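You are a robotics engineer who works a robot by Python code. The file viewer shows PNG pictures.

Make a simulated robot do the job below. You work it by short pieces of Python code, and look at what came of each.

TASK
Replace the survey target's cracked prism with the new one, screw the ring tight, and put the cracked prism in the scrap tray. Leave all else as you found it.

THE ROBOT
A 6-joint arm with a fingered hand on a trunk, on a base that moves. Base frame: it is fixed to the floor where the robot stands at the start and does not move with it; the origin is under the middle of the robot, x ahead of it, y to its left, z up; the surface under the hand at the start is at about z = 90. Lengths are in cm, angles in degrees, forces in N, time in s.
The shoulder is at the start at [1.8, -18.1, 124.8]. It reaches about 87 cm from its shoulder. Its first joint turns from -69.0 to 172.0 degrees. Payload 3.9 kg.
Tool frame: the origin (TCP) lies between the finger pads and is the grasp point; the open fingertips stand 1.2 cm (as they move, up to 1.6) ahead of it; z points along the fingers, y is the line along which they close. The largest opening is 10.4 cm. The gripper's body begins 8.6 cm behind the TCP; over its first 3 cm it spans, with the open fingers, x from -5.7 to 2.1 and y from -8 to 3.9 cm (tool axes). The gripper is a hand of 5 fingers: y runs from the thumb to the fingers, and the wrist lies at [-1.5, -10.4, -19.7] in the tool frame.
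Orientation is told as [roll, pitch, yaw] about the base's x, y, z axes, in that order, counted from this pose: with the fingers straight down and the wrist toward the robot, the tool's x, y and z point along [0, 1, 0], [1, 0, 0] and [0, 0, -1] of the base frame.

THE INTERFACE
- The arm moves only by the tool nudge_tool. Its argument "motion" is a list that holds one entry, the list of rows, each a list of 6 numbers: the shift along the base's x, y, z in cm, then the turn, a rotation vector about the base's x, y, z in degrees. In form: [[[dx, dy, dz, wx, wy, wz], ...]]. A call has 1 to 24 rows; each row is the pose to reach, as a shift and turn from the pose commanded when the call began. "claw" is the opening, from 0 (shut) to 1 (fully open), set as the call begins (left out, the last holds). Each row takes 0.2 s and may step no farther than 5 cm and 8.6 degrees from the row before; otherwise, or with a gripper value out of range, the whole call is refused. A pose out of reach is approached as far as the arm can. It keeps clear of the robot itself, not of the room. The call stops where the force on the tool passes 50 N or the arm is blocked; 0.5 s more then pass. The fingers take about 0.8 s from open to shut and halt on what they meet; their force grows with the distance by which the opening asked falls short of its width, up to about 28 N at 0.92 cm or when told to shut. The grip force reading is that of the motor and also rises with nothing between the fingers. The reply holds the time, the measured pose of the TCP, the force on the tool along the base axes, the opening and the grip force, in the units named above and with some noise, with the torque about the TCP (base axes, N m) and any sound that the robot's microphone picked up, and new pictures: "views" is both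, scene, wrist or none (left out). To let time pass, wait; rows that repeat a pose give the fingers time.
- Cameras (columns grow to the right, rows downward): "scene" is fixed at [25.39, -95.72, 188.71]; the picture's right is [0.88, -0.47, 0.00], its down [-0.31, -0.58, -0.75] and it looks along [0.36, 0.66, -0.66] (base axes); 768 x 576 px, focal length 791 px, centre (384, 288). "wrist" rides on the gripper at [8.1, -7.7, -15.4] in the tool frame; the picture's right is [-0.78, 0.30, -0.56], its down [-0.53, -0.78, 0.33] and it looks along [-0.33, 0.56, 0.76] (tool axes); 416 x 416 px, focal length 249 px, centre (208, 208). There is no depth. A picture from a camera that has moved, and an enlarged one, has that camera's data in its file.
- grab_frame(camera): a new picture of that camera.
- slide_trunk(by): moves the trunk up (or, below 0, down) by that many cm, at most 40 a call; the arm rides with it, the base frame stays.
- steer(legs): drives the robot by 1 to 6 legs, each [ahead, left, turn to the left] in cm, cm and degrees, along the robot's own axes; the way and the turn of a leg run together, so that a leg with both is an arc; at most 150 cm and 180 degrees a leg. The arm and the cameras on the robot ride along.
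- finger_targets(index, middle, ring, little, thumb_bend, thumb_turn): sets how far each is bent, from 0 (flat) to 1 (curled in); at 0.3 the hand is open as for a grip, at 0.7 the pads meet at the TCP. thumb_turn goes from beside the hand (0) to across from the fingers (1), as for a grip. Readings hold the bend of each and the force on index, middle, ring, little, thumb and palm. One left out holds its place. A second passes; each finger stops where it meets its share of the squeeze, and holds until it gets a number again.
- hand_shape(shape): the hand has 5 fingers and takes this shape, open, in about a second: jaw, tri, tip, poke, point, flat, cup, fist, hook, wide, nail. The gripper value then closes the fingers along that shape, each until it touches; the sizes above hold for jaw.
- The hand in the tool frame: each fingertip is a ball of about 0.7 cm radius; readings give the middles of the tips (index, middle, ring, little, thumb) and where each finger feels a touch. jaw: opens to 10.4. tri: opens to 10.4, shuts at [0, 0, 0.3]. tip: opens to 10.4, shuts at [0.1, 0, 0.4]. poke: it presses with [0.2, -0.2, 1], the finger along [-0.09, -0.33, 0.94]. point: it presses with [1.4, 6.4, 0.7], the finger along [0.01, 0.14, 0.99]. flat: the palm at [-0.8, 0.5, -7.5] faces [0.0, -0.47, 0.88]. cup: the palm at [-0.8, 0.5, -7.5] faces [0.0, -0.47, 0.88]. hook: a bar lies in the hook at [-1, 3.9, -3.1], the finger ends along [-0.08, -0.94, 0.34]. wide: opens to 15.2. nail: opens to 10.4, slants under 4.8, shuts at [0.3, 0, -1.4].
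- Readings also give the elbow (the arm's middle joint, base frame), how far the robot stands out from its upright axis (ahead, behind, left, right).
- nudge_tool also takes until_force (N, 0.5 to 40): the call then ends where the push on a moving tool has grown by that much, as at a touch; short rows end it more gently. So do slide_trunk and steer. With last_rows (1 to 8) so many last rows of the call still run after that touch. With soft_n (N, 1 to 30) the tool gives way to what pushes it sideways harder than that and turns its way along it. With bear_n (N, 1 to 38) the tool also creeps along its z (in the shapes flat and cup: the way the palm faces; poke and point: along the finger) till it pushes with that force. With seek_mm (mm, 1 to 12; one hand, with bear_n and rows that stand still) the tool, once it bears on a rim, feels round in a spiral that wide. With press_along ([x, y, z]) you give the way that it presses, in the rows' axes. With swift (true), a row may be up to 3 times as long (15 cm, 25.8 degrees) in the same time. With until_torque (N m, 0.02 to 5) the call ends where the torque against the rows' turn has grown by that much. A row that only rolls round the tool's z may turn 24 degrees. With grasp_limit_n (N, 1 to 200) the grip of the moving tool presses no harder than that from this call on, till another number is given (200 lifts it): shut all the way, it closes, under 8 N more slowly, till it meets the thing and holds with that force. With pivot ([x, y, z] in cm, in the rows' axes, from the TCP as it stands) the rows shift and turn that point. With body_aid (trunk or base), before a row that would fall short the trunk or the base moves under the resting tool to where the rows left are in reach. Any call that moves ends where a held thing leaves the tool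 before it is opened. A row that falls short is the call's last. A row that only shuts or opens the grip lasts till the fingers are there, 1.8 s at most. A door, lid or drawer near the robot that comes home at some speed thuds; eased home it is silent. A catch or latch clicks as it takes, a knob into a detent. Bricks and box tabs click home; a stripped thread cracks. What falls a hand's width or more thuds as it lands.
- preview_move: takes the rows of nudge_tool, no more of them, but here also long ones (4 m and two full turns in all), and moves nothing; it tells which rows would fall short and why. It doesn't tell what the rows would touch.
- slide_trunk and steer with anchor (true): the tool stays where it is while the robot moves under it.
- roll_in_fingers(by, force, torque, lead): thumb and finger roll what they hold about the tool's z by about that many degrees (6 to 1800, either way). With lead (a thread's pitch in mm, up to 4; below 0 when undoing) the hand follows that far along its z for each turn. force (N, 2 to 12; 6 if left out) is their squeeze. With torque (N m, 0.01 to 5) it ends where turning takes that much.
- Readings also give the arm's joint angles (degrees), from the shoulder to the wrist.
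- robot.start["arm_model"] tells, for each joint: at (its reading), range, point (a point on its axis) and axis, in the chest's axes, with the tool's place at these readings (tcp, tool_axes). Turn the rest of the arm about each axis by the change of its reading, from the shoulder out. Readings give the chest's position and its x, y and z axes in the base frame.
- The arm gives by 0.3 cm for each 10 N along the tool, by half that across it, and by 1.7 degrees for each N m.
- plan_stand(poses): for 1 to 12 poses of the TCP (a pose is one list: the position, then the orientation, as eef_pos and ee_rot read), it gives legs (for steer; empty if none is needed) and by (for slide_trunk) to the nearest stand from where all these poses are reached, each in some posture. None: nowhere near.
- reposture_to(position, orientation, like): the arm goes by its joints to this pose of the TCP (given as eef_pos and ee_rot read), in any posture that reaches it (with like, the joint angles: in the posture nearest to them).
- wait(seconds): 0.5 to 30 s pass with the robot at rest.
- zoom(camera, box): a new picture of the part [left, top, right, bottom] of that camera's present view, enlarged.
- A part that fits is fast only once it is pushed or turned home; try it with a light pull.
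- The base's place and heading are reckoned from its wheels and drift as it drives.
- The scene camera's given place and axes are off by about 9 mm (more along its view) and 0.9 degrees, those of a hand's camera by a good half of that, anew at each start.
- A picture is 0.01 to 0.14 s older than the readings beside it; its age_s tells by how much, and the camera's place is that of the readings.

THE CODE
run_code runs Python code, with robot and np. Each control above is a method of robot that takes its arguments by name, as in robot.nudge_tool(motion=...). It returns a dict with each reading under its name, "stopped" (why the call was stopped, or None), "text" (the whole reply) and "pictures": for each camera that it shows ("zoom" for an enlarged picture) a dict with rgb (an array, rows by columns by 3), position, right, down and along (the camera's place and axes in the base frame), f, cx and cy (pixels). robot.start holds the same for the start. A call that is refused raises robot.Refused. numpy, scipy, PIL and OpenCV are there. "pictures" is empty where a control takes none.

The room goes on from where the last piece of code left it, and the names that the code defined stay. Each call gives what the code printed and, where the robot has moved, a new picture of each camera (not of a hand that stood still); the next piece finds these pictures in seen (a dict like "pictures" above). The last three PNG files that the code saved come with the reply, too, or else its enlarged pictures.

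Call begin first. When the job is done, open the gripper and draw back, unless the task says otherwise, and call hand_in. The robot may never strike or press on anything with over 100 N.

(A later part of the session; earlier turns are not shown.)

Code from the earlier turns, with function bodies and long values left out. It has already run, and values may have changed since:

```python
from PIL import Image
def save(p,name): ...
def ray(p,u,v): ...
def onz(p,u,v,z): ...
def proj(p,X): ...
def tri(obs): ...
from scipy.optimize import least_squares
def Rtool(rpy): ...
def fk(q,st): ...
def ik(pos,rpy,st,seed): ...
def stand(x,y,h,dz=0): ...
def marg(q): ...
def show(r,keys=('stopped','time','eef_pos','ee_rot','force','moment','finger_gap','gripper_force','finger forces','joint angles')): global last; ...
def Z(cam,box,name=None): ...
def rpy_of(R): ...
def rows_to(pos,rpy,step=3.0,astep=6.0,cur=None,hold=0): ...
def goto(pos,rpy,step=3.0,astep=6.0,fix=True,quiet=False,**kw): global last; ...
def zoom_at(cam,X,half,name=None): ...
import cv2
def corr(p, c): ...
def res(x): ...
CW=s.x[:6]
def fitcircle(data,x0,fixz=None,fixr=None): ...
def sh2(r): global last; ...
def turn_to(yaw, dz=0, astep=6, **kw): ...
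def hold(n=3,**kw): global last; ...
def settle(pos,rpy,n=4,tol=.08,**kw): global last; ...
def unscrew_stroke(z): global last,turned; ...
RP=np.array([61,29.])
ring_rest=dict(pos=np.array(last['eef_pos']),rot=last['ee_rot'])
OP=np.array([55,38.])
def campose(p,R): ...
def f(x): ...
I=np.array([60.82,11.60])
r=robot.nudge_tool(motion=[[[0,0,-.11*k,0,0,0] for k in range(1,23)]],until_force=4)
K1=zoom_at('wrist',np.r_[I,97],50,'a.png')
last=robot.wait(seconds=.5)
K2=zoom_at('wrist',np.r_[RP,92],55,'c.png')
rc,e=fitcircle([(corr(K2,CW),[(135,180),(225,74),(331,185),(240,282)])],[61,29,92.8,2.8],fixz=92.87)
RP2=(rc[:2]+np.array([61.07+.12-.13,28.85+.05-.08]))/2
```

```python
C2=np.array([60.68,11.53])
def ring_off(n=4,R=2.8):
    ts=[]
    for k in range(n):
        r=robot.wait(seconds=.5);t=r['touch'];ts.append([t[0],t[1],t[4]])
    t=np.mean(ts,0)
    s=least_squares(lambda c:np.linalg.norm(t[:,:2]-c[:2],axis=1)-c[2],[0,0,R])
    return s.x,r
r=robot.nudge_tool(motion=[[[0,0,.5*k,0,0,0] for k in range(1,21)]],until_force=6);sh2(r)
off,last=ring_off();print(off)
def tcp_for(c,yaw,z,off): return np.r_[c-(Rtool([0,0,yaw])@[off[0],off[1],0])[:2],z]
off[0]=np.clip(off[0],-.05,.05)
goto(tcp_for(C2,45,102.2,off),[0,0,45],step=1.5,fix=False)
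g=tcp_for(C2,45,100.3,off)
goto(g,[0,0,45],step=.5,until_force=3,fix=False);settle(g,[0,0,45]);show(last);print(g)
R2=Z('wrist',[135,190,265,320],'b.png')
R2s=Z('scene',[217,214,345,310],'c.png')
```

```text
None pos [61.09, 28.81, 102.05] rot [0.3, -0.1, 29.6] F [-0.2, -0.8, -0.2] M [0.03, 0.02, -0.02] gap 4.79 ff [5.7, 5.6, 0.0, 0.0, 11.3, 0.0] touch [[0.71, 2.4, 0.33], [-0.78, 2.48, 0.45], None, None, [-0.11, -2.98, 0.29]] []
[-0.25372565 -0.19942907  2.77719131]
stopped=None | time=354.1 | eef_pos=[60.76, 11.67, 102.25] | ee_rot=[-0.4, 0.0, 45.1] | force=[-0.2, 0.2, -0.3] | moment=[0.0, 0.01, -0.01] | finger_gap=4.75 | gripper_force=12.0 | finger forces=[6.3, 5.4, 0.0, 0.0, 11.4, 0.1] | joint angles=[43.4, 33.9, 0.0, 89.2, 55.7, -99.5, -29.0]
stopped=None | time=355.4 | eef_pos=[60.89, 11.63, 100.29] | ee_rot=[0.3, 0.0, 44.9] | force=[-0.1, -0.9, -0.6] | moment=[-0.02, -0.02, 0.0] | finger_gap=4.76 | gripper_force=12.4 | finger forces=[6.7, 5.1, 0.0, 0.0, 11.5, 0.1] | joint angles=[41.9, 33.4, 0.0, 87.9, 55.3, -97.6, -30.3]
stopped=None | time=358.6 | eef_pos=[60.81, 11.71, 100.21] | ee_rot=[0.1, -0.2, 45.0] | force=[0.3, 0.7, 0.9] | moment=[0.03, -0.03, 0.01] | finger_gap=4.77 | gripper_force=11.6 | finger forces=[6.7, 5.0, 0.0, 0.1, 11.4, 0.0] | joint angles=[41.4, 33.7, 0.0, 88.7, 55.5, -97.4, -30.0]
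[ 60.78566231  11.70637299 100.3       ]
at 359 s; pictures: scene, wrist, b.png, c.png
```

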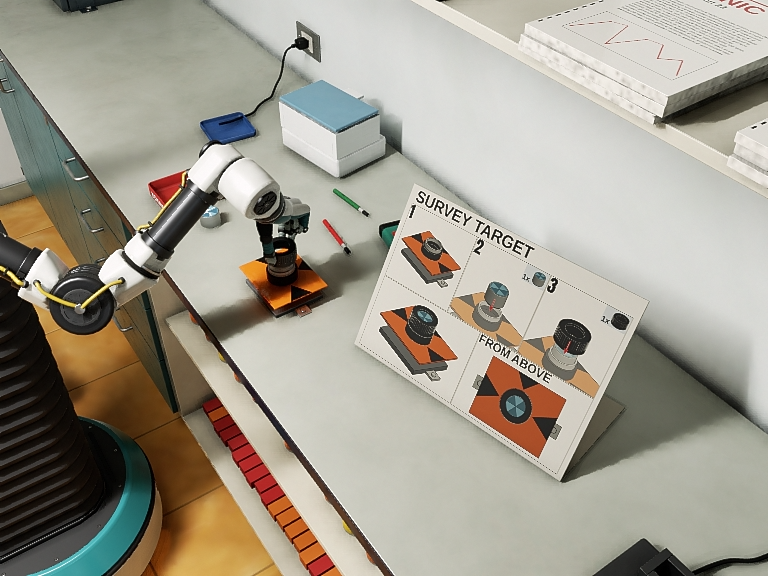

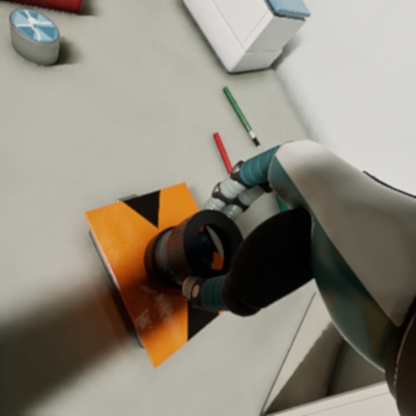

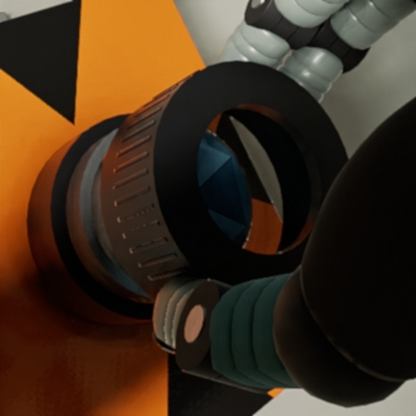

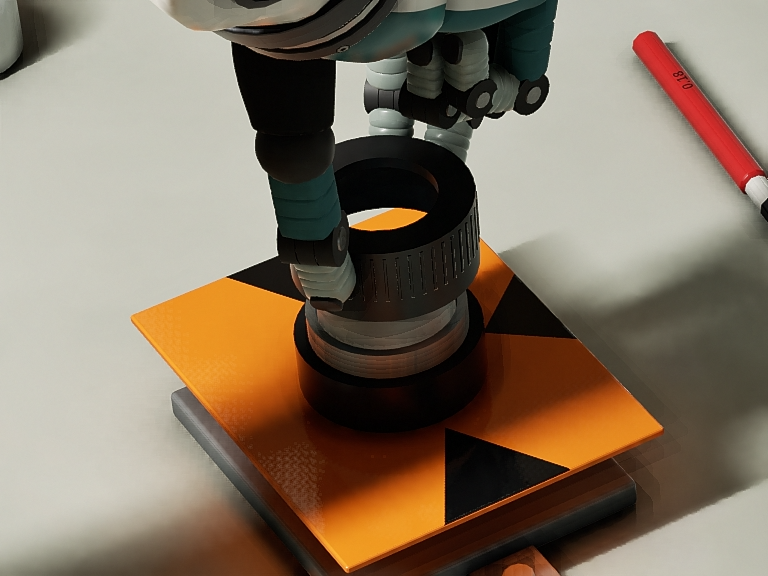

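```python
tcp=np.array(last['eef_pos']);q=corr(R2,CW)
for dz in (.5,.7,.9):
    print(dz,fitcircle([(q,[(154,170),(180,85),(240,61),(320,102),(343,145),(185,265)])],[60.6,11.5,96,2.8],fixz=tcp[2]+dz))
print('housing top',fitcircle([(q,[(51,205),(75,140),(120,116),(80,285),(140,316)])],[60.6,11.5,96,2.8],fixz=95.65,fixr=2.84))
print('housing foot',fitcircle([(q,[(26,225),(45,165),(55,295),(110,323)])],[60.6,11.5,96,2.8],fixz=93.85,fixr=2.84))
def overlay(p,circs,name,up=2):
    im=cv2.resize(np.asarray(p['rgb']).astype(np.uint8),None,fx=up,fy=up,interpolation=cv2.INTER_CUBIC)
    im=(255*(im/255.)**.6).astype(np.uint8).copy()
    for c,z,rr,col in circs:
        for a in np.linspace(0,2*np.pi,90,endpoint=False):
            u,v=proj(p,[c[0]+rr*np.cos(a),c[1]+rr*np.sin(a),z]);cv2.circle(im,(int(round(u*up)),int(round(v*up))),1,col,-1)
    Image.fromarray(im).save(name)
cc=[60.75,11.5]
overlay(q,[(cc,95.65,2.84,(0,255,0)),(cc,93.85,2.84,(0,255,0)),(cc,96.45,2.48,(0,255,255)),(cc,tcp[2]+.7,2.84,(255,0,0)),(cc,tcp[2]-1.95,2.84,(255,0,255))],'a.png')
```

```text
0.5 (array([ 60.844,  11.469, 100.71 ,   2.868]), np.float64(0.043))
0.7 (array([ 60.69 ,  11.469, 100.91 ,   2.829]), np.float64(0.042))
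0.9 (array([ 60.537,  11.468, 101.11 ,   2.79 ]), np.float64(0.042))
housing top (array([60.59 , 11.716, 95.65 ,  2.84 ]), np.float64(0.023))
housing foot (array([60.562, 11.69 , 93.85 ,  2.84 ]), np.float64(0.011))
at 359 s; pictures: a.png
```

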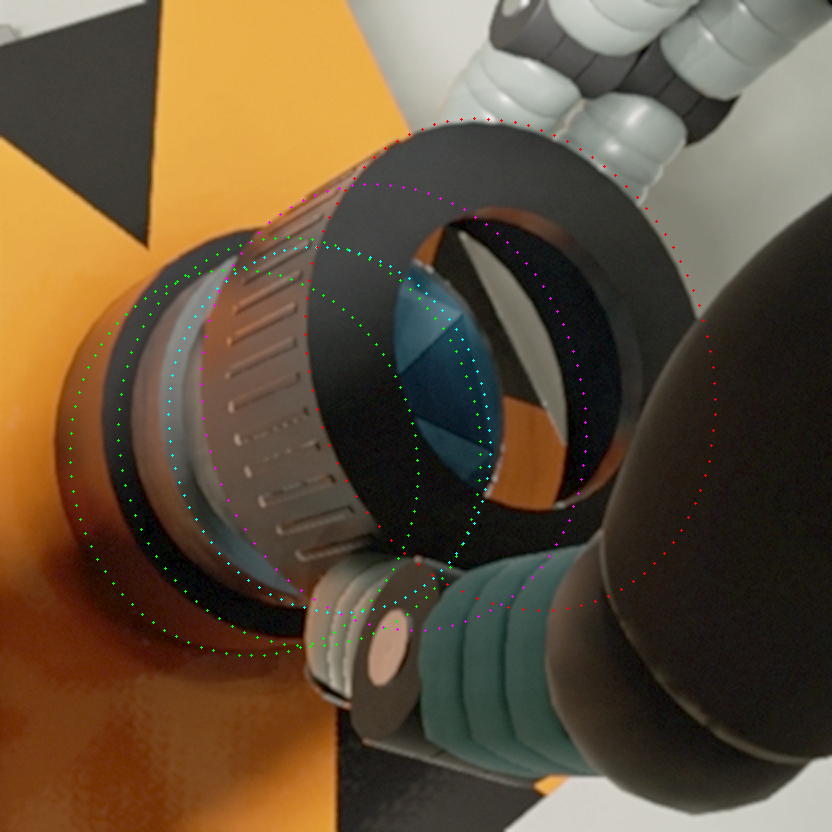

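```python
g=np.r_[tcp[:2]+[-.08,.13],99.0]
goto(g,[0,0,45],step=.25,until_force=3,fix=False);settle(g,[0,0,45],tol=.07);show(last)
p=Z('scene',[217,214,345,310],'a.png')
r=robot.nudge_tool(motion=[[[0,0,-.08*k,0,0,0] for k in range(1,21)]],until_force=4);sh2(r)
sh2(hold(4))
R3=Z('wrist',[135,190,265,320],'b.png')
R3s=Z('scene',[217,214,345,310],'c.png')
```

```text
stopped=None | time=360.0 | eef_pos=[60.67, 11.84, 99.28] | ee_rot=[0.0, 0.4, 44.9] | force=[0.3, 1.0, -0.2] | moment=[-0.02, 0.01, -0.01] | finger_gap=4.77 | gripper_force=12.1 | finger forces=[6.7, 5.1, 0.1, 0.1, 11.4, 0.0] | joint angles=[40.2, 33.1, 0.0, 88.7, 54.7, -96.7, -30.5]
stopped=None | time=362.8 | eef_pos=[60.79, 11.65, 99.1] | ee_rot=[-0.2, 0.3, 45.0] | force=[0.1, -0.4, 0.2] | moment=[0.01, -0.01, -0.02] | finger_gap=4.68 | gripper_force=11.3 | finger forces=[5.6, 5.9, 0.0, 0.0, 11.8, 0.0] | joint angles=[40.3, 33.0, 0.0, 88.0, 54.5, -96.3, -31.1]
stopped in row 14: the force on the tool changed by as much as was asked; the commanded pose now lies on the row's line, as far along as the tool got pos [60.72, 11.87, 98.17] rot [-0.2, 0.2, 45.0] F [-1.0, 2.1, 0.2] M [0.04, -0.08, 0.0] gap 4.71 ff [6.9, 5.7, 0.0, 0.0, 12.2, 0.0] touch [[0.8, 2.4, 0.33], [-0.79, 2.46, 0.38], None, None, [0.01, -3.08, 0.27]] []
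None pos [60.72, 11.87, 98.18] rot [-0.2, 0.2, 45.0] F [-1.3, 2.3, 0.84] M [0.05, -0.01, -0.03] gap 4.7 ff [6.9, 5.8, 0.0, 0.0, 11.9, 0.1] touch [[0.79, 2.4, 0.41], [-0.81, 2.49, 0.32], None, None, [-0.06, -3.15, 0.3]] []
at 367 s; pictures: scene, wrist, a.png, b.png, c.png
```

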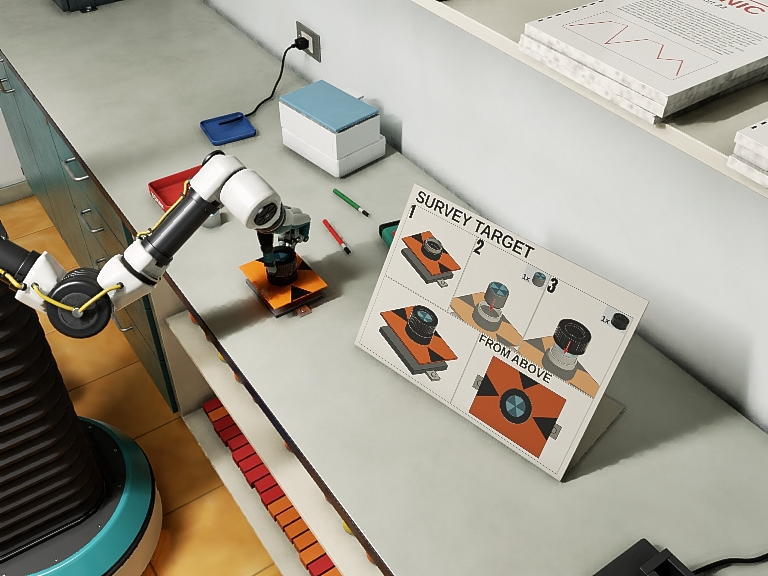

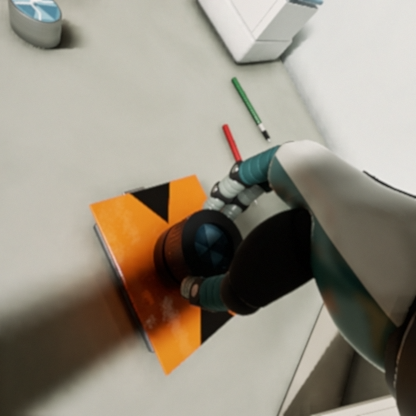

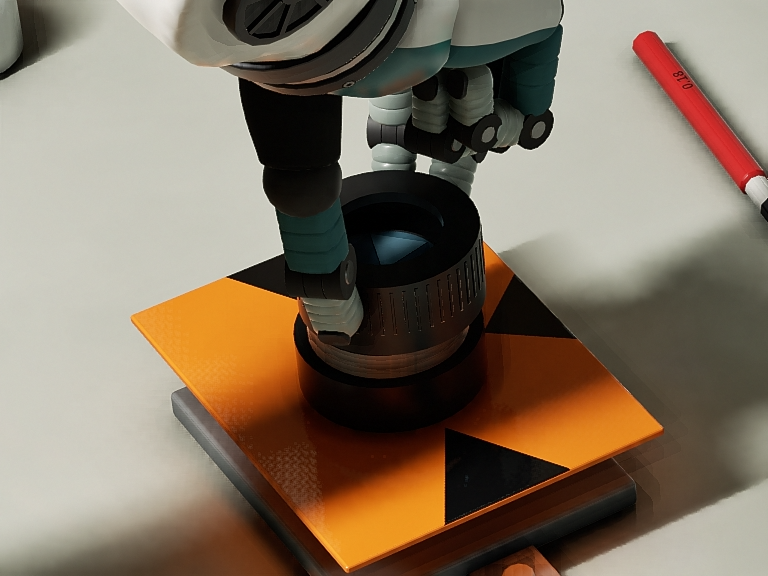

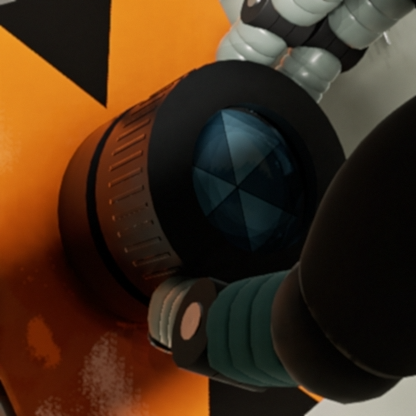

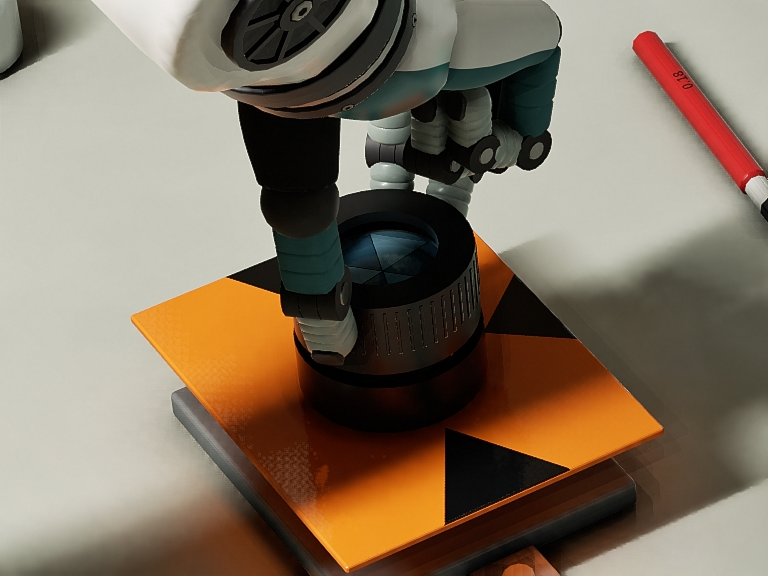

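```python
def piv(offx=0,offy=-.25): return (Rtool(last['ee_rot'])@[offx,offy,0]*[1,1,0]).round(3).tolist()
screwed=0
y0=last['ee_rot'][2]
sh2(robot.nudge_tool(motion=[[[-.03,.05,-.08,0,0,0]]*3]))
for yaw in (25,0,-25,-50):
    sh2(turn_to(yaw,dz=-.015,astep=4,until_torque=.2,pivot=piv()))
    if last['stopped']:break
screwed+=y0-last['ee_rot'][2];print(screwed)
p=Z('scene',[217,214,345,310],'c.png')
```

```text
None pos [60.7, 11.86, 98.17] rot [-0.2, 0.2, 45.0] F [-1.16, 3.27, 1.96] M [0.02, 0.0, -0.04] gap 4.72 ff [7.0, 5.8, 0.0, 0.1, 12.1, 0.1] touch [[0.79, 2.36, 0.38], [-0.86, 2.53, 0.37], None, None, [-0.03, -2.9, 0.33]] []
None pos [60.76, 11.84, 98.16] rot [0.2, 0.0, 25.0] F [0.0, 4.2, 2.5] M [0.0, -0.02, 0.04] gap 4.72 ff [7.2, 6.2, 0.1, 0.0, 11.4, 0.1] touch [[0.77, 2.42, 0.42], [-0.74, 2.51, 0.44], None, None, [-0.01, -2.97, 0.22]] []
None pos [60.94, 11.57, 98.07] rot [0.3, 0.1, -0.1] F [3.0, 2.8, 1.1] M [0.05, -0.01, 0.05] gap 4.72 ff [7.5, 6.3, 0.0, 0.1, 11.4, 0.1] touch [[0.8, 2.47, 0.43], [-0.82, 2.66, 0.37], None, None, [-0.02, -2.98, 0.3]] []
None pos [60.78, 11.6, 98.15] rot [0.3, 0.1, -24.8] F [2.9, 2.8, 1.5] M [-0.03, 0.01, 0.07] gap 4.73 ff [7.2, 6.3, 0.0, 0.0, 11.3, 0.0] touch [[0.81, 2.52, 0.37], [-0.69, 2.56, 0.43], None, None, [-0.02, -2.96, 0.25]] []
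None pos [60.87, 11.52, 98.14] rot [0.0, -0.1, -49.9] F [3.2, 2.4, 1.8] M [0.02, 0.01, 0.0] gap 4.76 ff [6.9, 5.7, 0.1, 0.1, 11.6, 0.0] touch [[0.87, 2.51, 0.37], [-0.69, 2.59, 0.37], None, None, [-0.02, -2.98, 0.3]] []
94.9
at 374 s; pictures: scene, wrist, c.png
```

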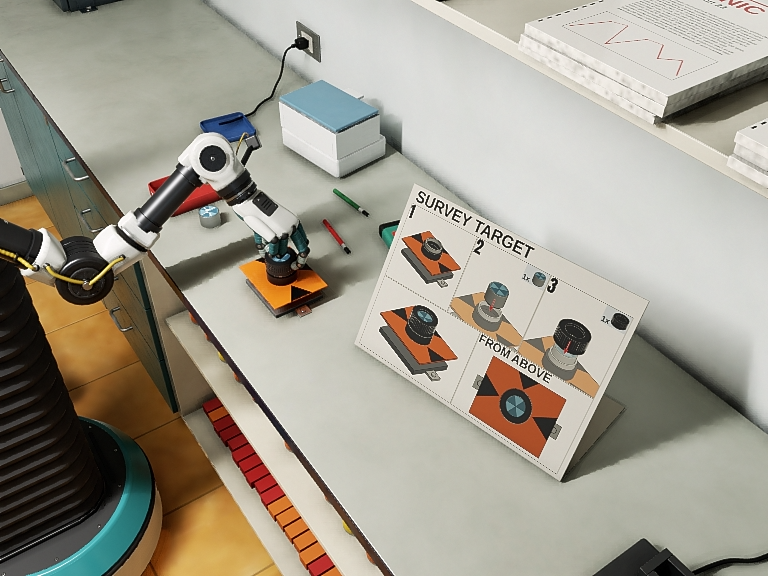

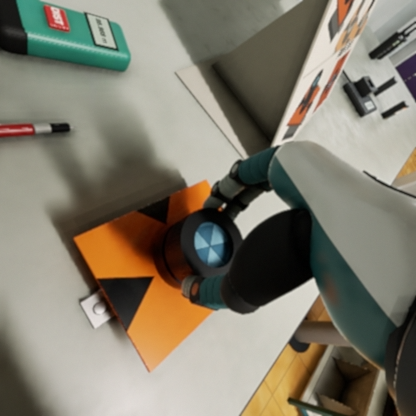

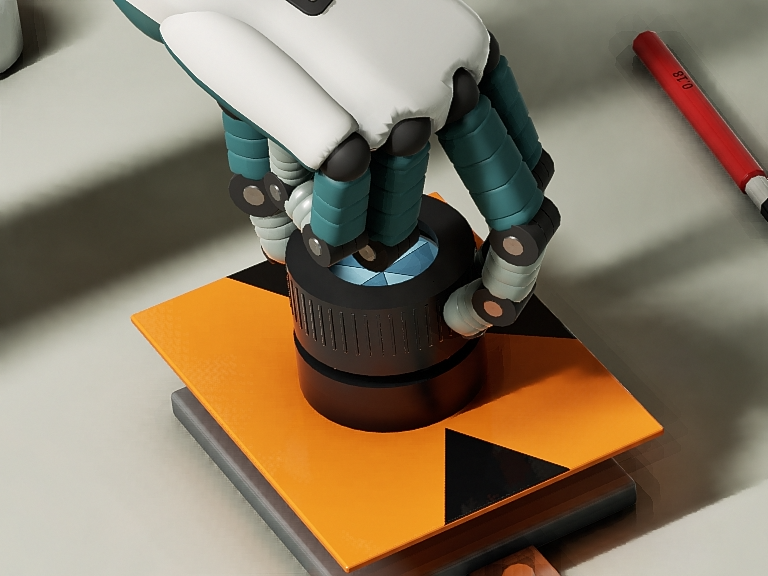

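```python
C2=np.array([60.70,11.66])
def screw_stroke(lim=.2,grip=12,y1=50,y2=-50,astep=5):
    global screwed
    z=max(97.5,98.08-screwed/360*.18)
    hold(3,claw=.74)
    goto(np.r_[C2,z],[0,0,y1],astep=8,quiet=True,fix=False);settle(np.r_[C2,z],[0,0,y1],n=3,tol=.1)
    r=hold(4,claw=0,grasp_limit_n=grip);sh2(r)
    t=r['touch'];oy=((t[0][1]+t[1][1])/2+.11+t[4][1])/2 if t[0] and t[1] and t[4] else 0
    y0=last['ee_rot'][2]
    d=y2-y0;n=int(np.ceil(abs(d)/astep))
    rows=[[0,0,-.06-.05*k/n,0,0,d*k/n] for k in range(1,n+1)]
    sh2(robot.nudge_tool(motion=[rows],until_torque=lim,pivot=piv(0,oy)))
    screwed+=y0-last['ee_rot'][2];print('screwed',round(screwed))
    return last['stopped']
for k in range(2):
    if screw_stroke():break
r=robot.nudge_tool(motion=[[[0,0,.2,0,0,0]]+[[0,0,.35,0,0,0]]*5]);sh2(r)
r=robot.nudge_tool(motion=[[[0,0,-.25,0,0,0]]*2]);sh2(r)
p=Z('scene',[217,214,345,310],'c.png')
```

```text
None pos [60.79, 11.71, 97.82] rot [0.0, 0.2, 49.9] F [0.18, -0.05, 0.05] M [0.03, -0.01, 0.01] gap 4.86 ff [5.7, 5.9, 0.0, 0.1, 10.9, 0.1] touch [[0.63, 2.58, 0.43], [-0.8, 2.58, 0.39], None, None, [0.1, -3.01, 0.35]] []
None pos [60.71, 11.47, 97.83] rot [-0.1, 0.2, -50.0] F [1.2, -0.3, 1.6] M [0.0, -0.04, 0.03] gap 4.81 ff [6.1, 6.1, 0.1, 0.0, 11.5, 0.1] touch [[0.84, 2.64, 0.36], [-0.79, 2.65, 0.43], None, None, [0.13, -2.86, 0.28]] []
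screwed 195
None pos [60.9, 11.8, 98.08] rot [-0.3, -0.3, 49.9] F [0.57, 0.66, 0.03] M [0.04, -0.03, -0.04] gap 4.74 ff [6.6, 6.9, 0.1, 0.0, 11.3, 0.1] touch [[0.78, 2.44, 0.36], [-0.81, 2.49, 0.36], None, None, [0.08, -3.01, 0.41]] []
None pos [60.85, 11.34, 97.97] rot [-0.3, -0.2, -50.3] F [2.1, -2.1, -0.2] M [-0.07, -0.02, 0.04] gap 4.67 ff [6.6, 7.8, 0.0, 0.0, 11.1, 0.0] touch [[0.75, 2.39, 0.46], [-0.74, 2.49, 0.41], None, None, [0.06, -3.11, 0.29]] []
screwed 295
None pos [60.84, 11.34, 98.02] rot [-0.4, -0.1, -50.4] F [2.73, -2.31, -4.27] M [-0.05, -0.08, 0.03] gap 4.71 ff [7.1, 7.6, 0.0, 0.1, 10.5, 0.0] touch [[0.79, 2.32, 0.4], [-0.59, 2.52, 0.33], None, None, [0.07, -3.14, 0.29]] []
None pos [60.83, 11.34, 97.99] rot [-0.4, -0.2, -50.4] F [3.3, -3.7, 0.5] M [-0.06, -0.05, 0.03] gap 4.71 ff [7.2, 7.9, 0.0, 0.0, 10.5, 0.0] touch [[0.85, 2.33, 0.35], [-0.72, 2.5, 0.45], None, None, [0.01, -3.09, 0.28]] []
at 404 s; pictures: scene, wrist, c.png
```

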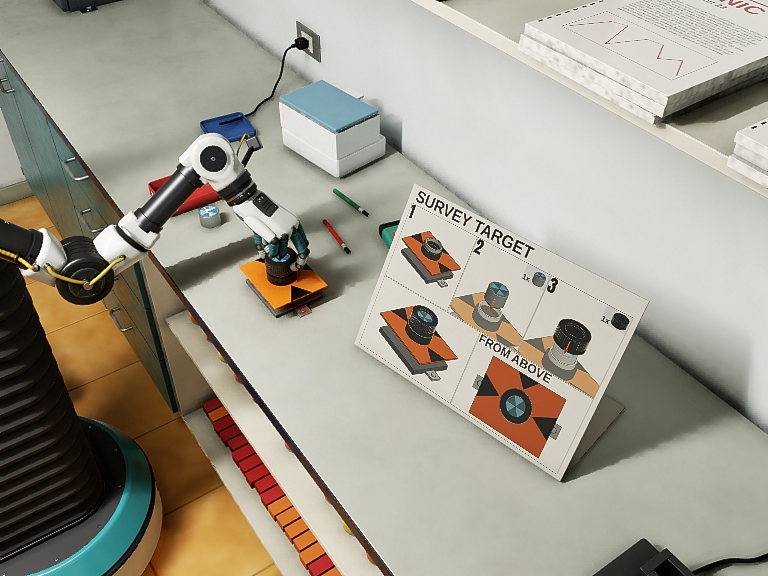

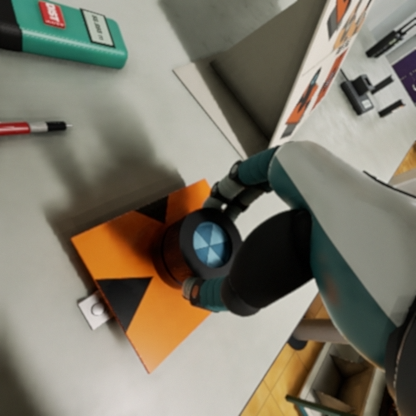

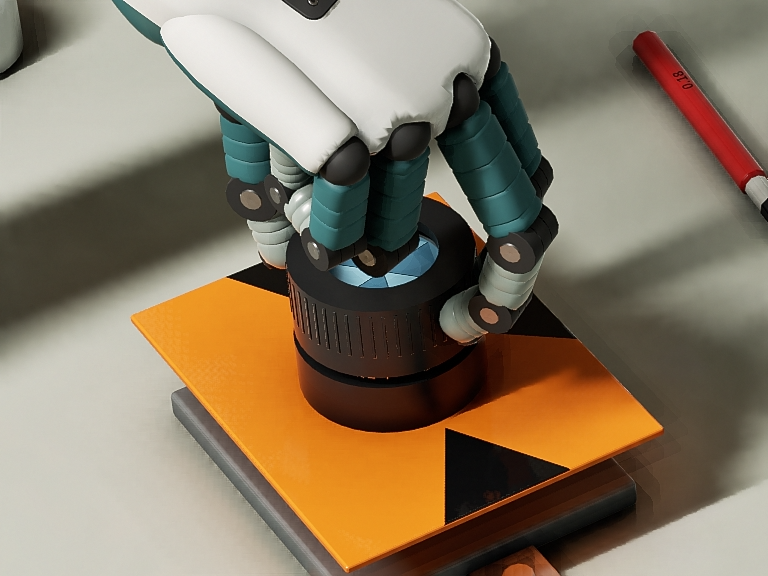

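```python
C2=np.array([60.68,11.60])
for k in range(7):
    if screw_stroke():break
p=Z('scene',[217,214,345,310],'c.png')
```

```text
None pos [60.67, 11.66, 98.02] rot [0.2, 0.1, 50.3] F [0.34, 0.29, 0.06] M [0.02, 0.0, -0.01] gap 4.81 ff [6.3, 5.9, 0.0, 0.0, 11.0, 0.0] touch [[0.85, 2.59, 0.38], [-0.64, 2.47, 0.46], None, None, [0.13, -3.04, 0.35]] []
None pos [60.81, 11.38, 97.85] rot [0.3, -0.1, -49.9] F [2.0, 0.4, 3.6] M [-0.01, -0.02, 0.01] gap 4.77 ff [6.9, 6.1, 0.1, 0.0, 11.5, 0.0] touch [[0.79, 2.58, 0.32], [-0.78, 2.45, 0.36], None, None, [0.12, -2.97, 0.3]] []
screwed 395
None pos [60.67, 11.6, 97.98] rot [-0.1, 0.3, 49.9] F [0.29, 0.18, 0.03] M [0.0, -0.01, 0.01] gap 4.88 ff [6.3, 5.7, 0.0, 0.1, 11.0, 0.1] touch [[0.74, 2.78, 0.45], [-0.71, 2.67, 0.42], None, None, [-0.01, -2.82, 0.25]] []
None pos [60.54, 11.42, 97.8] rot [-0.3, 0.1, -50.1] F [1.6, -2.3, 2.8] M [0.0, -0.03, -0.01] gap 4.78 ff [7.4, 6.7, 0.1, 0.1, 11.2, 0.1] touch [[0.73, 2.73, 0.37], [-0.59, 2.73, 0.35], None, None, [-0.01, -2.81, 0.35]] []
screwed 495
None pos [60.7, 11.57, 97.96] rot [-0.2, -0.1, 49.9] F [0.42, 0.43, 0.19] M [0.0, -0.03, 0.03] gap 4.74 ff [6.5, 6.0, 0.1, 0.1, 11.1, 0.0] touch [[0.77, 2.52, 0.38], [-0.79, 2.42, 0.43], None, None, [0.04, -3.01, 0.22]] []
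None pos [60.77, 11.32, 97.81] rot [-0.2, 0.2, -50.0] F [1.1, 1.4, 2.7] M [-0.02, -0.02, 0.06] gap 4.81 ff [6.0, 5.9, 0.0, 0.1, 11.8, 0.0] touch [[0.85, 2.49, 0.45], [-0.79, 2.5, 0.44], None, None, [0.11, -3.0, 0.23]] []
screwed 595
None pos [60.64, 11.66, 97.8] rot [0.1, 0.3, 50.3] F [0.77, 0.29, 0.05] M [0.02, 0.04, 0.0] gap 4.81 ff [5.5, 7.1, 0.0, 0.0, 10.8, 0.0] touch [[0.76, 2.68, 0.44], [-0.66, 2.69, 0.4], None, None, [-0.04, -2.84, 0.24]] []
None pos [60.83, 11.55, 97.82] rot [0.2, 0.0, -50.2] F [4.6, -2.7, 0.6] M [-0.02, 0.0, 0.03] gap 4.76 ff [6.8, 7.6, 0.0, 0.0, 10.4, 0.1] touch [[0.83, 2.68, 0.42], [-0.7, 2.62, 0.35], None, None, [0.1, -2.87, 0.28]] []
screwed 696
None pos [60.75, 11.74, 97.8] rot [-0.2, -0.4, 50.1] F [0.41, 0.64, -0.07] M [0.0, -0.01, -0.02] gap 4.79 ff [6.3, 6.5, 0.0, 0.1, 10.5, 0.1] touch [[0.83, 2.52, 0.45], [-0.84, 2.54, 0.36], None, None, [-0.1, -2.97, 0.3]] []
None pos [60.65, 11.47, 97.8] rot [0.1, -0.3, -49.8] F [4.3, -0.7, 0.6] M [-0.05, -0.05, -0.01] gap 4.76 ff [7.3, 6.2, 0.0, 0.0, 10.4, 0.0] touch [[0.92, 2.53, 0.44], [-0.79, 2.47, 0.34], None, None, [0.07, -3.01, 0.39]] []
screwed 796
None pos [60.74, 11.56, 97.63] rot [0.0, 0.2, 49.9] F [0.61, 0.54, -0.04] M [0.0, 0.01, 0.01] gap 4.8 ff [5.6, 6.6, 0.1, 0.0, 11.2, 0.0] touch [[0.76, 2.65, 0.41], [-0.77, 2.62, 0.42], None, None, [0.14, -2.84, 0.24]] []
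None pos [60.61, 11.57, 97.51] rot [-0.2, -0.1, -49.9] F [1.4, -2.8, -0.2] M [-0.02, 0.0, 0.04] gap 4.75 ff [6.8, 7.9, 0.0, 0.0, 11.3, 0.0] touch [[0.68, 2.69, 0.43], [-0.79, 2.59, 0.39], None, None, [0.1, -2.78, 0.29]] []
screwed 895
None pos [60.74, 11.7, 97.63] rot [0.1, 0.2, 50.1] F [0.17, 0.32, 0.12] M [0.03, 0.02, 0.0] gap 4.84 ff [6.0, 6.3, 0.0, 0.0, 11.6, 0.0] touch [[0.78, 2.58, 0.42], [-0.76, 2.56, 0.36], None, None, [0.0, -2.98, 0.27]] []
None pos [60.73, 11.26, 97.49] rot [0.2, -0.1, -49.8] F [2.1, 3.4, 2.3] M [0.01, -0.03, 0.0] gap 4.79 ff [6.1, 5.8, 0.0, 0.0, 11.8, 0.1] touch [[0.81, 2.57, 0.38], [-0.84, 2.68, 0.39], None, None, [-0.03, -3.0, 0.31]] []
screwed 995
at 495 s; pictures: scene, wrist, c.png
```

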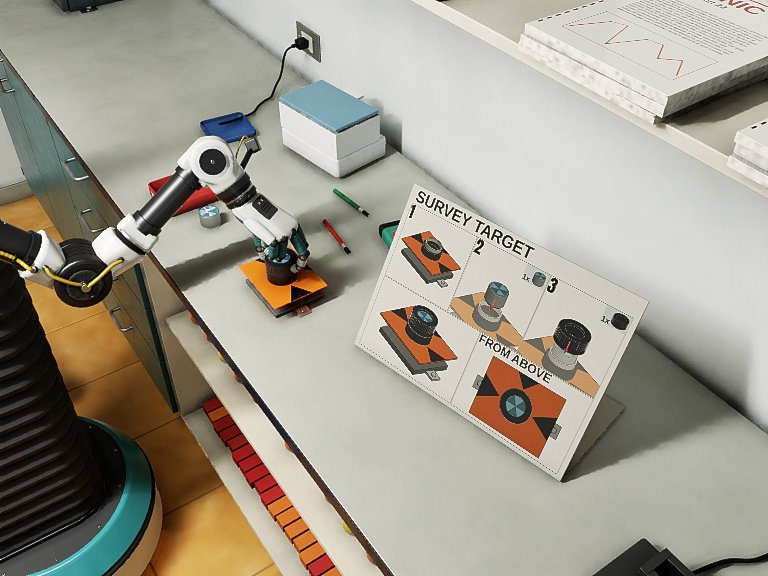

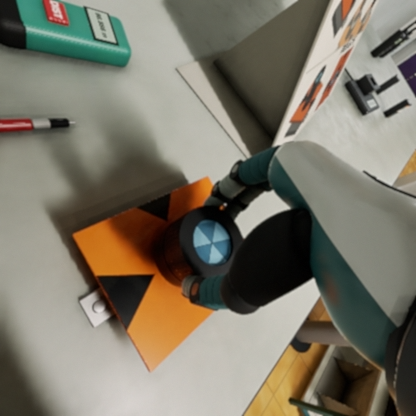

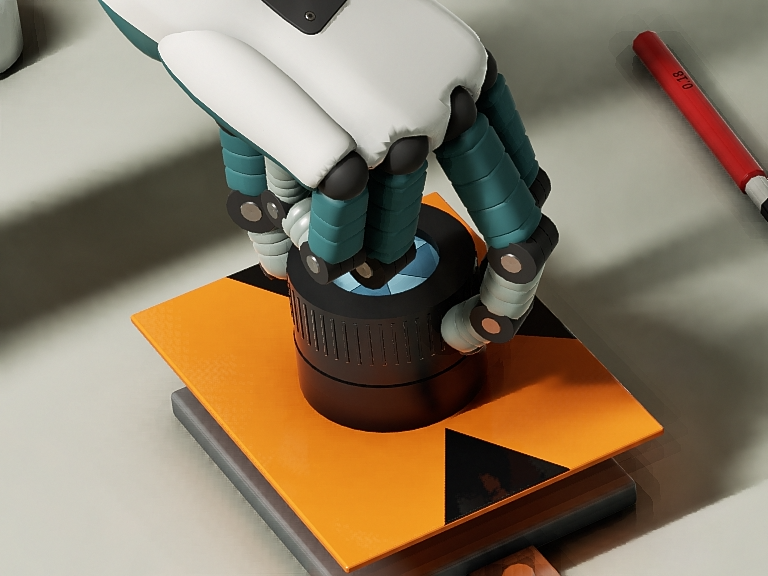

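```python
def mz(n=4):
    global last
    v=[]
    for k in range(n):
        last=robot.wait(seconds=.5);v.append(last['moment'][2])
    return np.mean(v)
def regrip(y1,grip):
    hold(3,claw=.74)
    goto(np.r_[C2,97.5],[0,0,y1],astep=8,quiet=True,fix=False);settle(np.r_[C2,97.5],[0,0,y1],n=3,tol=.1)
    r=hold(4,claw=0,grasp_limit_n=grip);sh2(r)
    t=r['touch'];return ((t[0][1]+t[1][1])/2+.11+t[4][1])/2
oy=regrip(50,24);y0=last['ee_rot'][2];s0=screwed
while last['ee_rot'][2]>-48:
    r=robot.nudge_tool(motion=[[[0,0,0,0,0,-2],[0,0,0,0,0,-4],[0,0,0,0,0,-6]]],until_torque=.3,pivot=piv(0,oy));last=r
    m=mz(2);screwed=s0+y0-last['ee_rot'][2]
    print(round(screwed),round(m,3),last['force'],r['stopped'],[l for l in r['text'].split('\n') if 'sound' in l])
    if m>.2 or r['stopped']:break
sh2(last)
```

```text
None pos [60.74, 11.52, 97.36] rot [0.2, -0.1, 49.5] F [0.42, 0.33, 0.04] M [-0.01, -0.01, 0.01] gap 4.35 ff [12.4, 12.3, 0.0, 0.0, 23.1, 0.0] touch [[0.83, 2.58, 0.44], [-0.72, 2.55, 0.44], None, None, [0.14, -2.9, 0.33]] []
1001 0.05 [3.5, -0.3, 0.5] None []
1007 0.035 [2.8, -0.5, -0.2] None []
1012 0.06 [2.3, 1.2, -0.2] None []
1019 0.005 [2.5, 0.6, -0.4] None []
1025 0.03 [2.2, -0.5, 0.3] None []
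1031 0.06 [3.8, -0.8, 0.4] None []
1037 0.025 [3.3, 0.7, -0.3] None []
1043 0.045 [3.3, 0.0, -0.2] None []
1049 0.03 [3.3, -1.1, -0.2] None []
1055 0.065 [4.8, -3.2, 0.2] None []
1060 0.14 [2.7, -1.4, -1.0] None []
1066 0.185 [3.2, -1.6, -0.6] None []
1072 0.25 [2.2, -1.1, -0.1] None []
None pos [60.67, 11.56, 97.52] rot [0.2, -0.1, -27.7] F [3.18, -1.06, 0.36] M [-0.04, -0.05, 0.27] gap 4.38 ff [14.1, 12.3, 0.0, 0.0, 23.2, 0.0] touch [[0.74, 2.64, 0.46], [-0.71, 2.64, 0.37], None, None, [0.12, -2.89, 0.31]] []
at 527 s; pictures: scene, wrist
```

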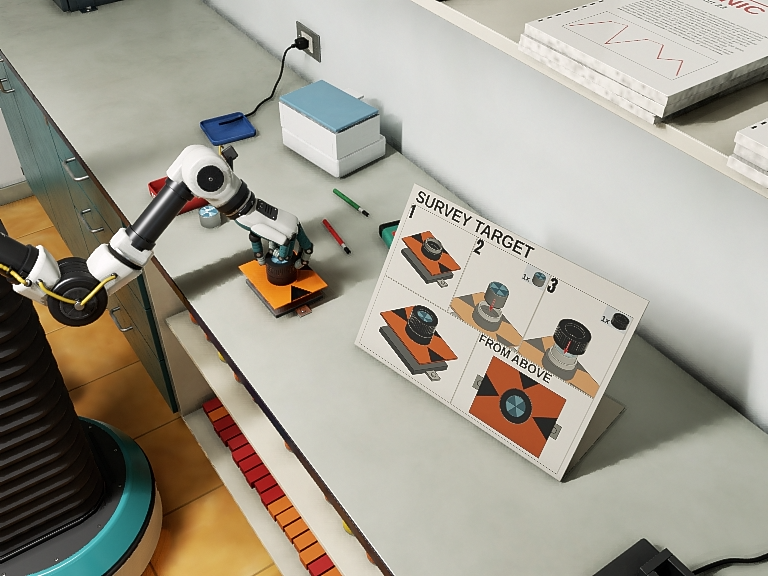

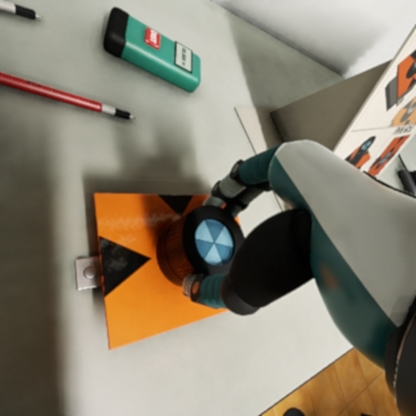

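```python
for k in range(9):
    r=robot.nudge_tool(motion=[[[0,0,0,0,0,-1.5],[0,0,0,0,0,-3]]],until_torque=.3,pivot=piv(0,oy));last=r
    m=mz(3);screwed=s0+y0-last['ee_rot'][2]
    print(round(screwed,1),round(m,3),last['force'],r['stopped'],[l for l in r['text'].split('\n') if 'sound' in l],last['fingertips'][4],last['fingertips'][0])
    if m>.46 or r['stopped']:break
sh2(last)
p=Z('scene',[217,214,345,310],'c.png')
```

```text
1075.3 0.297 [2.9, -2.9, 1.0] None [] [0.12, -3.43, 0.32] [0.86, 2.94, 0.46]
1078.2 0.313 [3.2, -1.0, -0.2] None [] [0.02, -3.42, 0.28] [0.86, 2.94, 0.46]
1081.3 0.35 [4.0, -2.3, -0.9] None [] [-0.01, -3.42, 0.34] [0.86, 2.94, 0.46]
1084.3 0.38 [2.0, -1.1, -0.2] None [] [-0.01, -3.42, 0.34] [0.86, 2.94, 0.46]
1086.6 0.553 [4.4, -0.4, 0.8] None [] [0.39, -3.32, 0.31] [0.87, 3.0, 0.41]
None pos [60.9, 11.66, 97.42] rot [0.3, 0.0, -41.9] F [2.99, -1.13, -0.33] M [0.0, 0.01, 0.51] gap 4.29 ff [13.3, 12.6, 0.1, 0.0, 19.4, 0.1] touch [[0.66, 2.61, 0.41], [-0.67, 2.61, 0.4], None, None, [0.33, -2.95, 0.29]] []
at 539 s; pictures: scene, wrist, c.png
```

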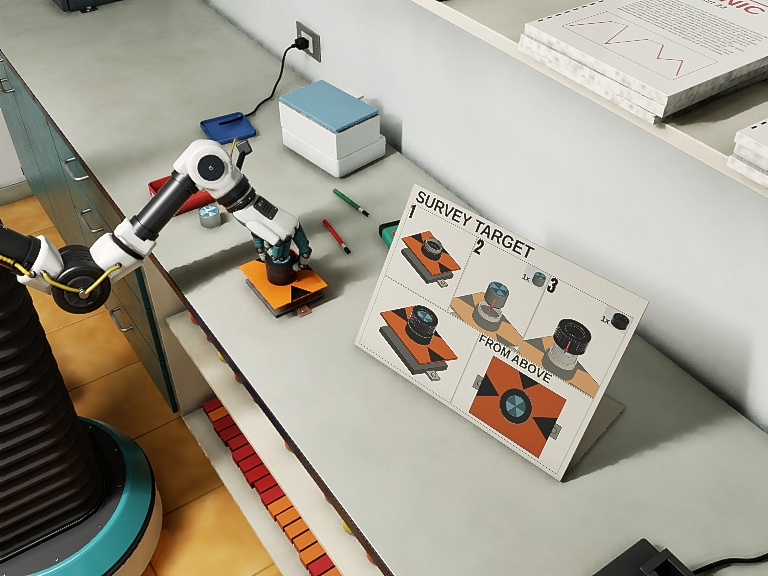

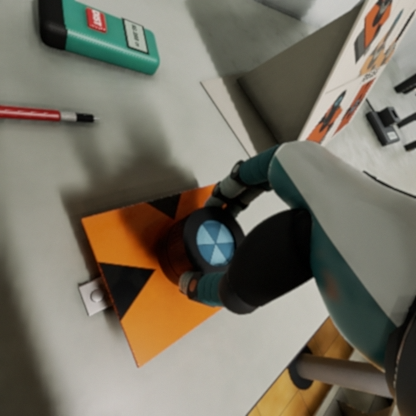

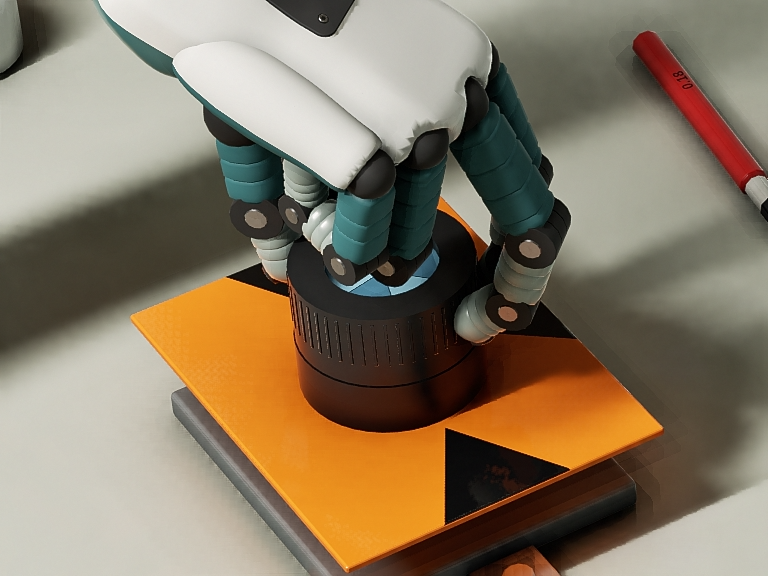

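```python
hold(3,claw=.76)
goto(np.r_[C2,104],[0,0,-42],step=1,fix=False)
goto(np.r_[C2+[-1,-2],104],[0,0,0],fix=False)
p=Z('wrist',[110,180,240,310],'a.png')
goto(np.r_[OP+[-1,-1.5],101],[0,0,30],claw=.62);last=robot.wait(seconds=.5)
p=Z('scene',[225,225,345,330],'b.png')
O1=zoom_at('wrist',np.r_[OP,93],50,'c.png')
OW=robot.grab_frame(camera='wrist')['pictures']['wrist']
```

```text
stopped=None | time=542.4 | eef_pos=[60.4, 11.55, 104.18] | ee_rot=[-0.2, 0.0, -43.0] | force=[-0.1, -0.7, -0.1] | moment=[0.0, 0.02, 0.01] | finger_gap=8.06 | gripper_force=0.1 | finger forces=[0.0, 0.0, 0.0, 0.1, 0.0, 0.1] | joint angles=[44.3, 10.4, 0.0, 92.4, -18.5, -107.0, 34.6]
stopped=None | time=544.5 | eef_pos=[59.73, 9.51, 103.97] | ee_rot=[0.2, -0.1, 0.1] | force=[-0.8, 0.0, -0.7] | moment=[0.01, 0.0, -0.01] | finger_gap=8.06 | gripper_force=0.0 | finger forces=[0.0, 0.1, 0.0, 0.1, 0.1, 0.0] | joint angles=[37.0, 30.1, 0.0, 102.9, 26.4, -99.7, 11.3]
stopped=None | time=547.4 | eef_pos=[54.23, 35.55, 101.09] | ee_rot=[0.0, -0.3, 28.7] | force=[0.6, -0.1, 0.7] | moment=[-0.02, 0.0, 0.0] | finger_gap=6.53 | gripper_force=0.1 | finger forces=[0.0, 0.0, 0.0, 0.0, 0.0, 0.1] | joint angles=[35.0, -14.8, 0.0, 110.9, -2.0, -108.9, -18.9]
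at 548 s; pictures: scene, wrist, a.png, b.png, c.png
```

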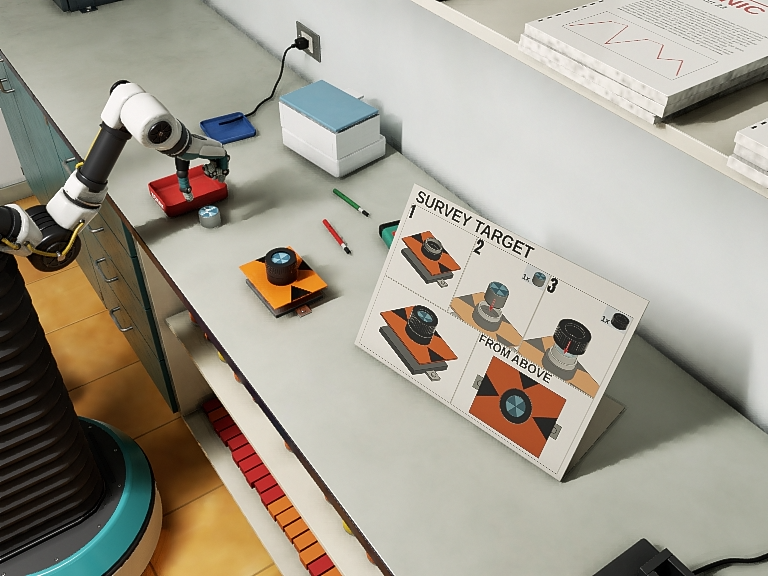

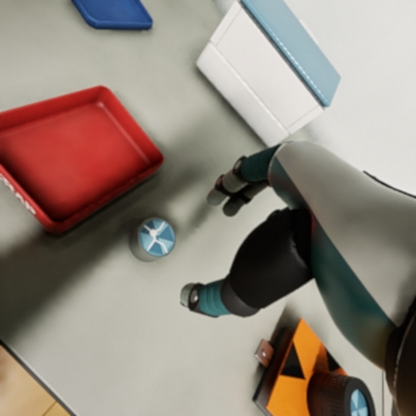

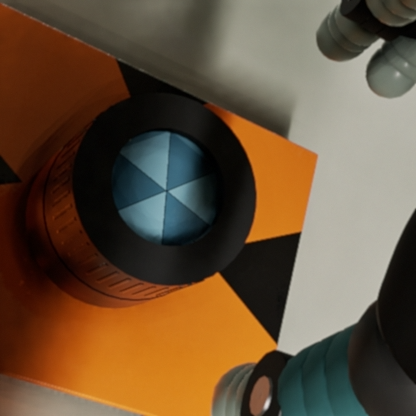

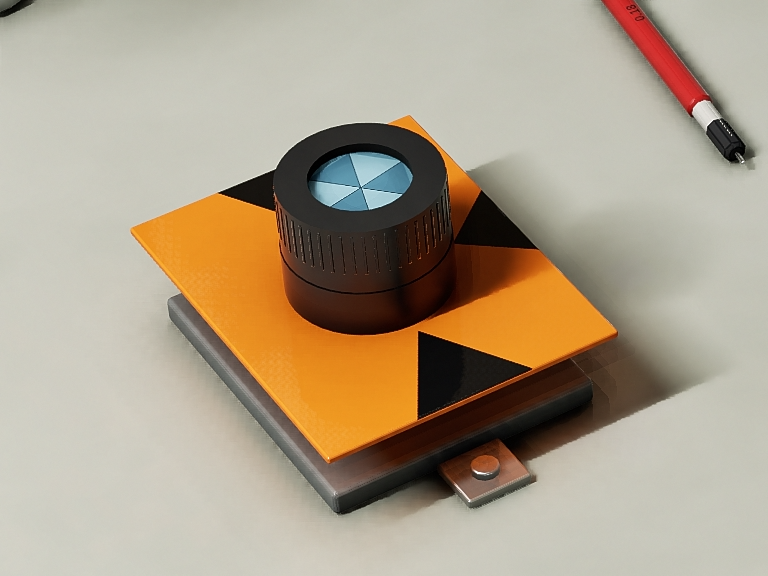

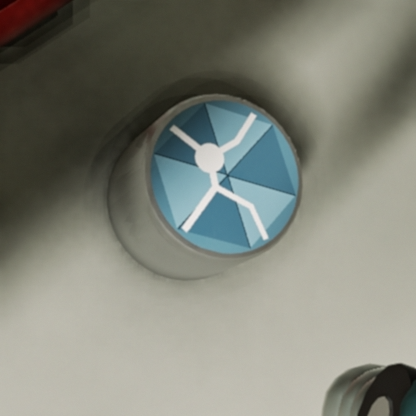

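```python
q=corr(OW,CW)
cs=[onz(q,u,v,93.2) for u,v in [(105,85),(165,159),(52,233)]];print(np.round(cs,1));TR=(cs[0]+cs[2])/2;print('tray',TR)
Xo=onz(corr(O1,CW),227,176,93.15);print('old',Xo)
goto(np.array([57,27,105]),[0,0,15],fix=False)
r=robot.steer(legs=[[0,0,20]]);show(r);print(r['robot x, y, heading'])
for P_,yaw in ((Xo,20),(np.r_[TR[:2],93.5],15),(np.r_[TR[:2],101],15)): print(ik(P_,[0,0,yaw],last,last['joint angles']))
goto(np.r_[Xo[:2],99],[0,0,20]);last=robot.wait(seconds=.5)
O2=zoom_at('wrist',Xo,50,'c.png')
```

```text
[[59.9 55.3 93.2]
 [61.3 45.  93.2]
 [47.4 43.  93.2]]
tray [53.66230445 49.15568085 93.2       ]
old [55.01367273 37.91057928 93.15      ]
stopped=None | time=549.2 | eef_pos=[57.1, 26.84, 104.99] | ee_rot=[0.0, 0.1, 14.9] | force=[0.2, 0.0, 0.6] | moment=[0.01, 0.0, -0.03] | finger_gap=6.53 | gripper_force=0.0 | finger forces=[0.1, 0.1, 0.0, 0.1, 0.0, 0.0] | joint angles=[40.8, -0.4, 0.0, 109.9, 4.6, -112.0, -4.8]
stopped=None | time=550.6 | eef_pos=[58.9, 46.83, 104.93] | ee_rot=[-0.2, -0.1, 34.7] | force=[0.4, 0.2, -0.4] | moment=[-0.04, -0.02, 0.02] | finger_gap=6.53 | gripper_force=0.1 | finger forces=[0.0, 0.0, 0.0, 0.1, 0.0, 0.0] | joint angles=[40.9, -0.4, 0.0, 109.8, 4.5, -112.0, -4.9]
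[1.22, 41.42, 26.4]
(array([ 15.,  11.,   0., 121.,   6., -97.,  10.]), np.float64(0.0))
(array([ 22., -18.,   0., 109., -24., -92.,   3.]), np.float64(0.0))
(array([  32.,  -19.,    0.,  112.,  -26., -104.,    0.]), np.float64(0.0))
stopped=None | time=552.5 | eef_pos=[54.96, 37.93, 98.89] | ee_rot=[0.4, -0.1, 19.6] | force=[0.0, 0.4, 1.0] | moment=[-0.01, -0.02, 0.04] | finger_gap=6.53 | gripper_force=0.0 | finger forces=[0.0, 0.0, 0.0, 0.0, 0.0, 0.0] | joint angles=[22.1, 10.9, 0.0, 125.0, 6.6, -108.2, 10.9]
at 553 s; pictures: scene, wrist, c.png
```

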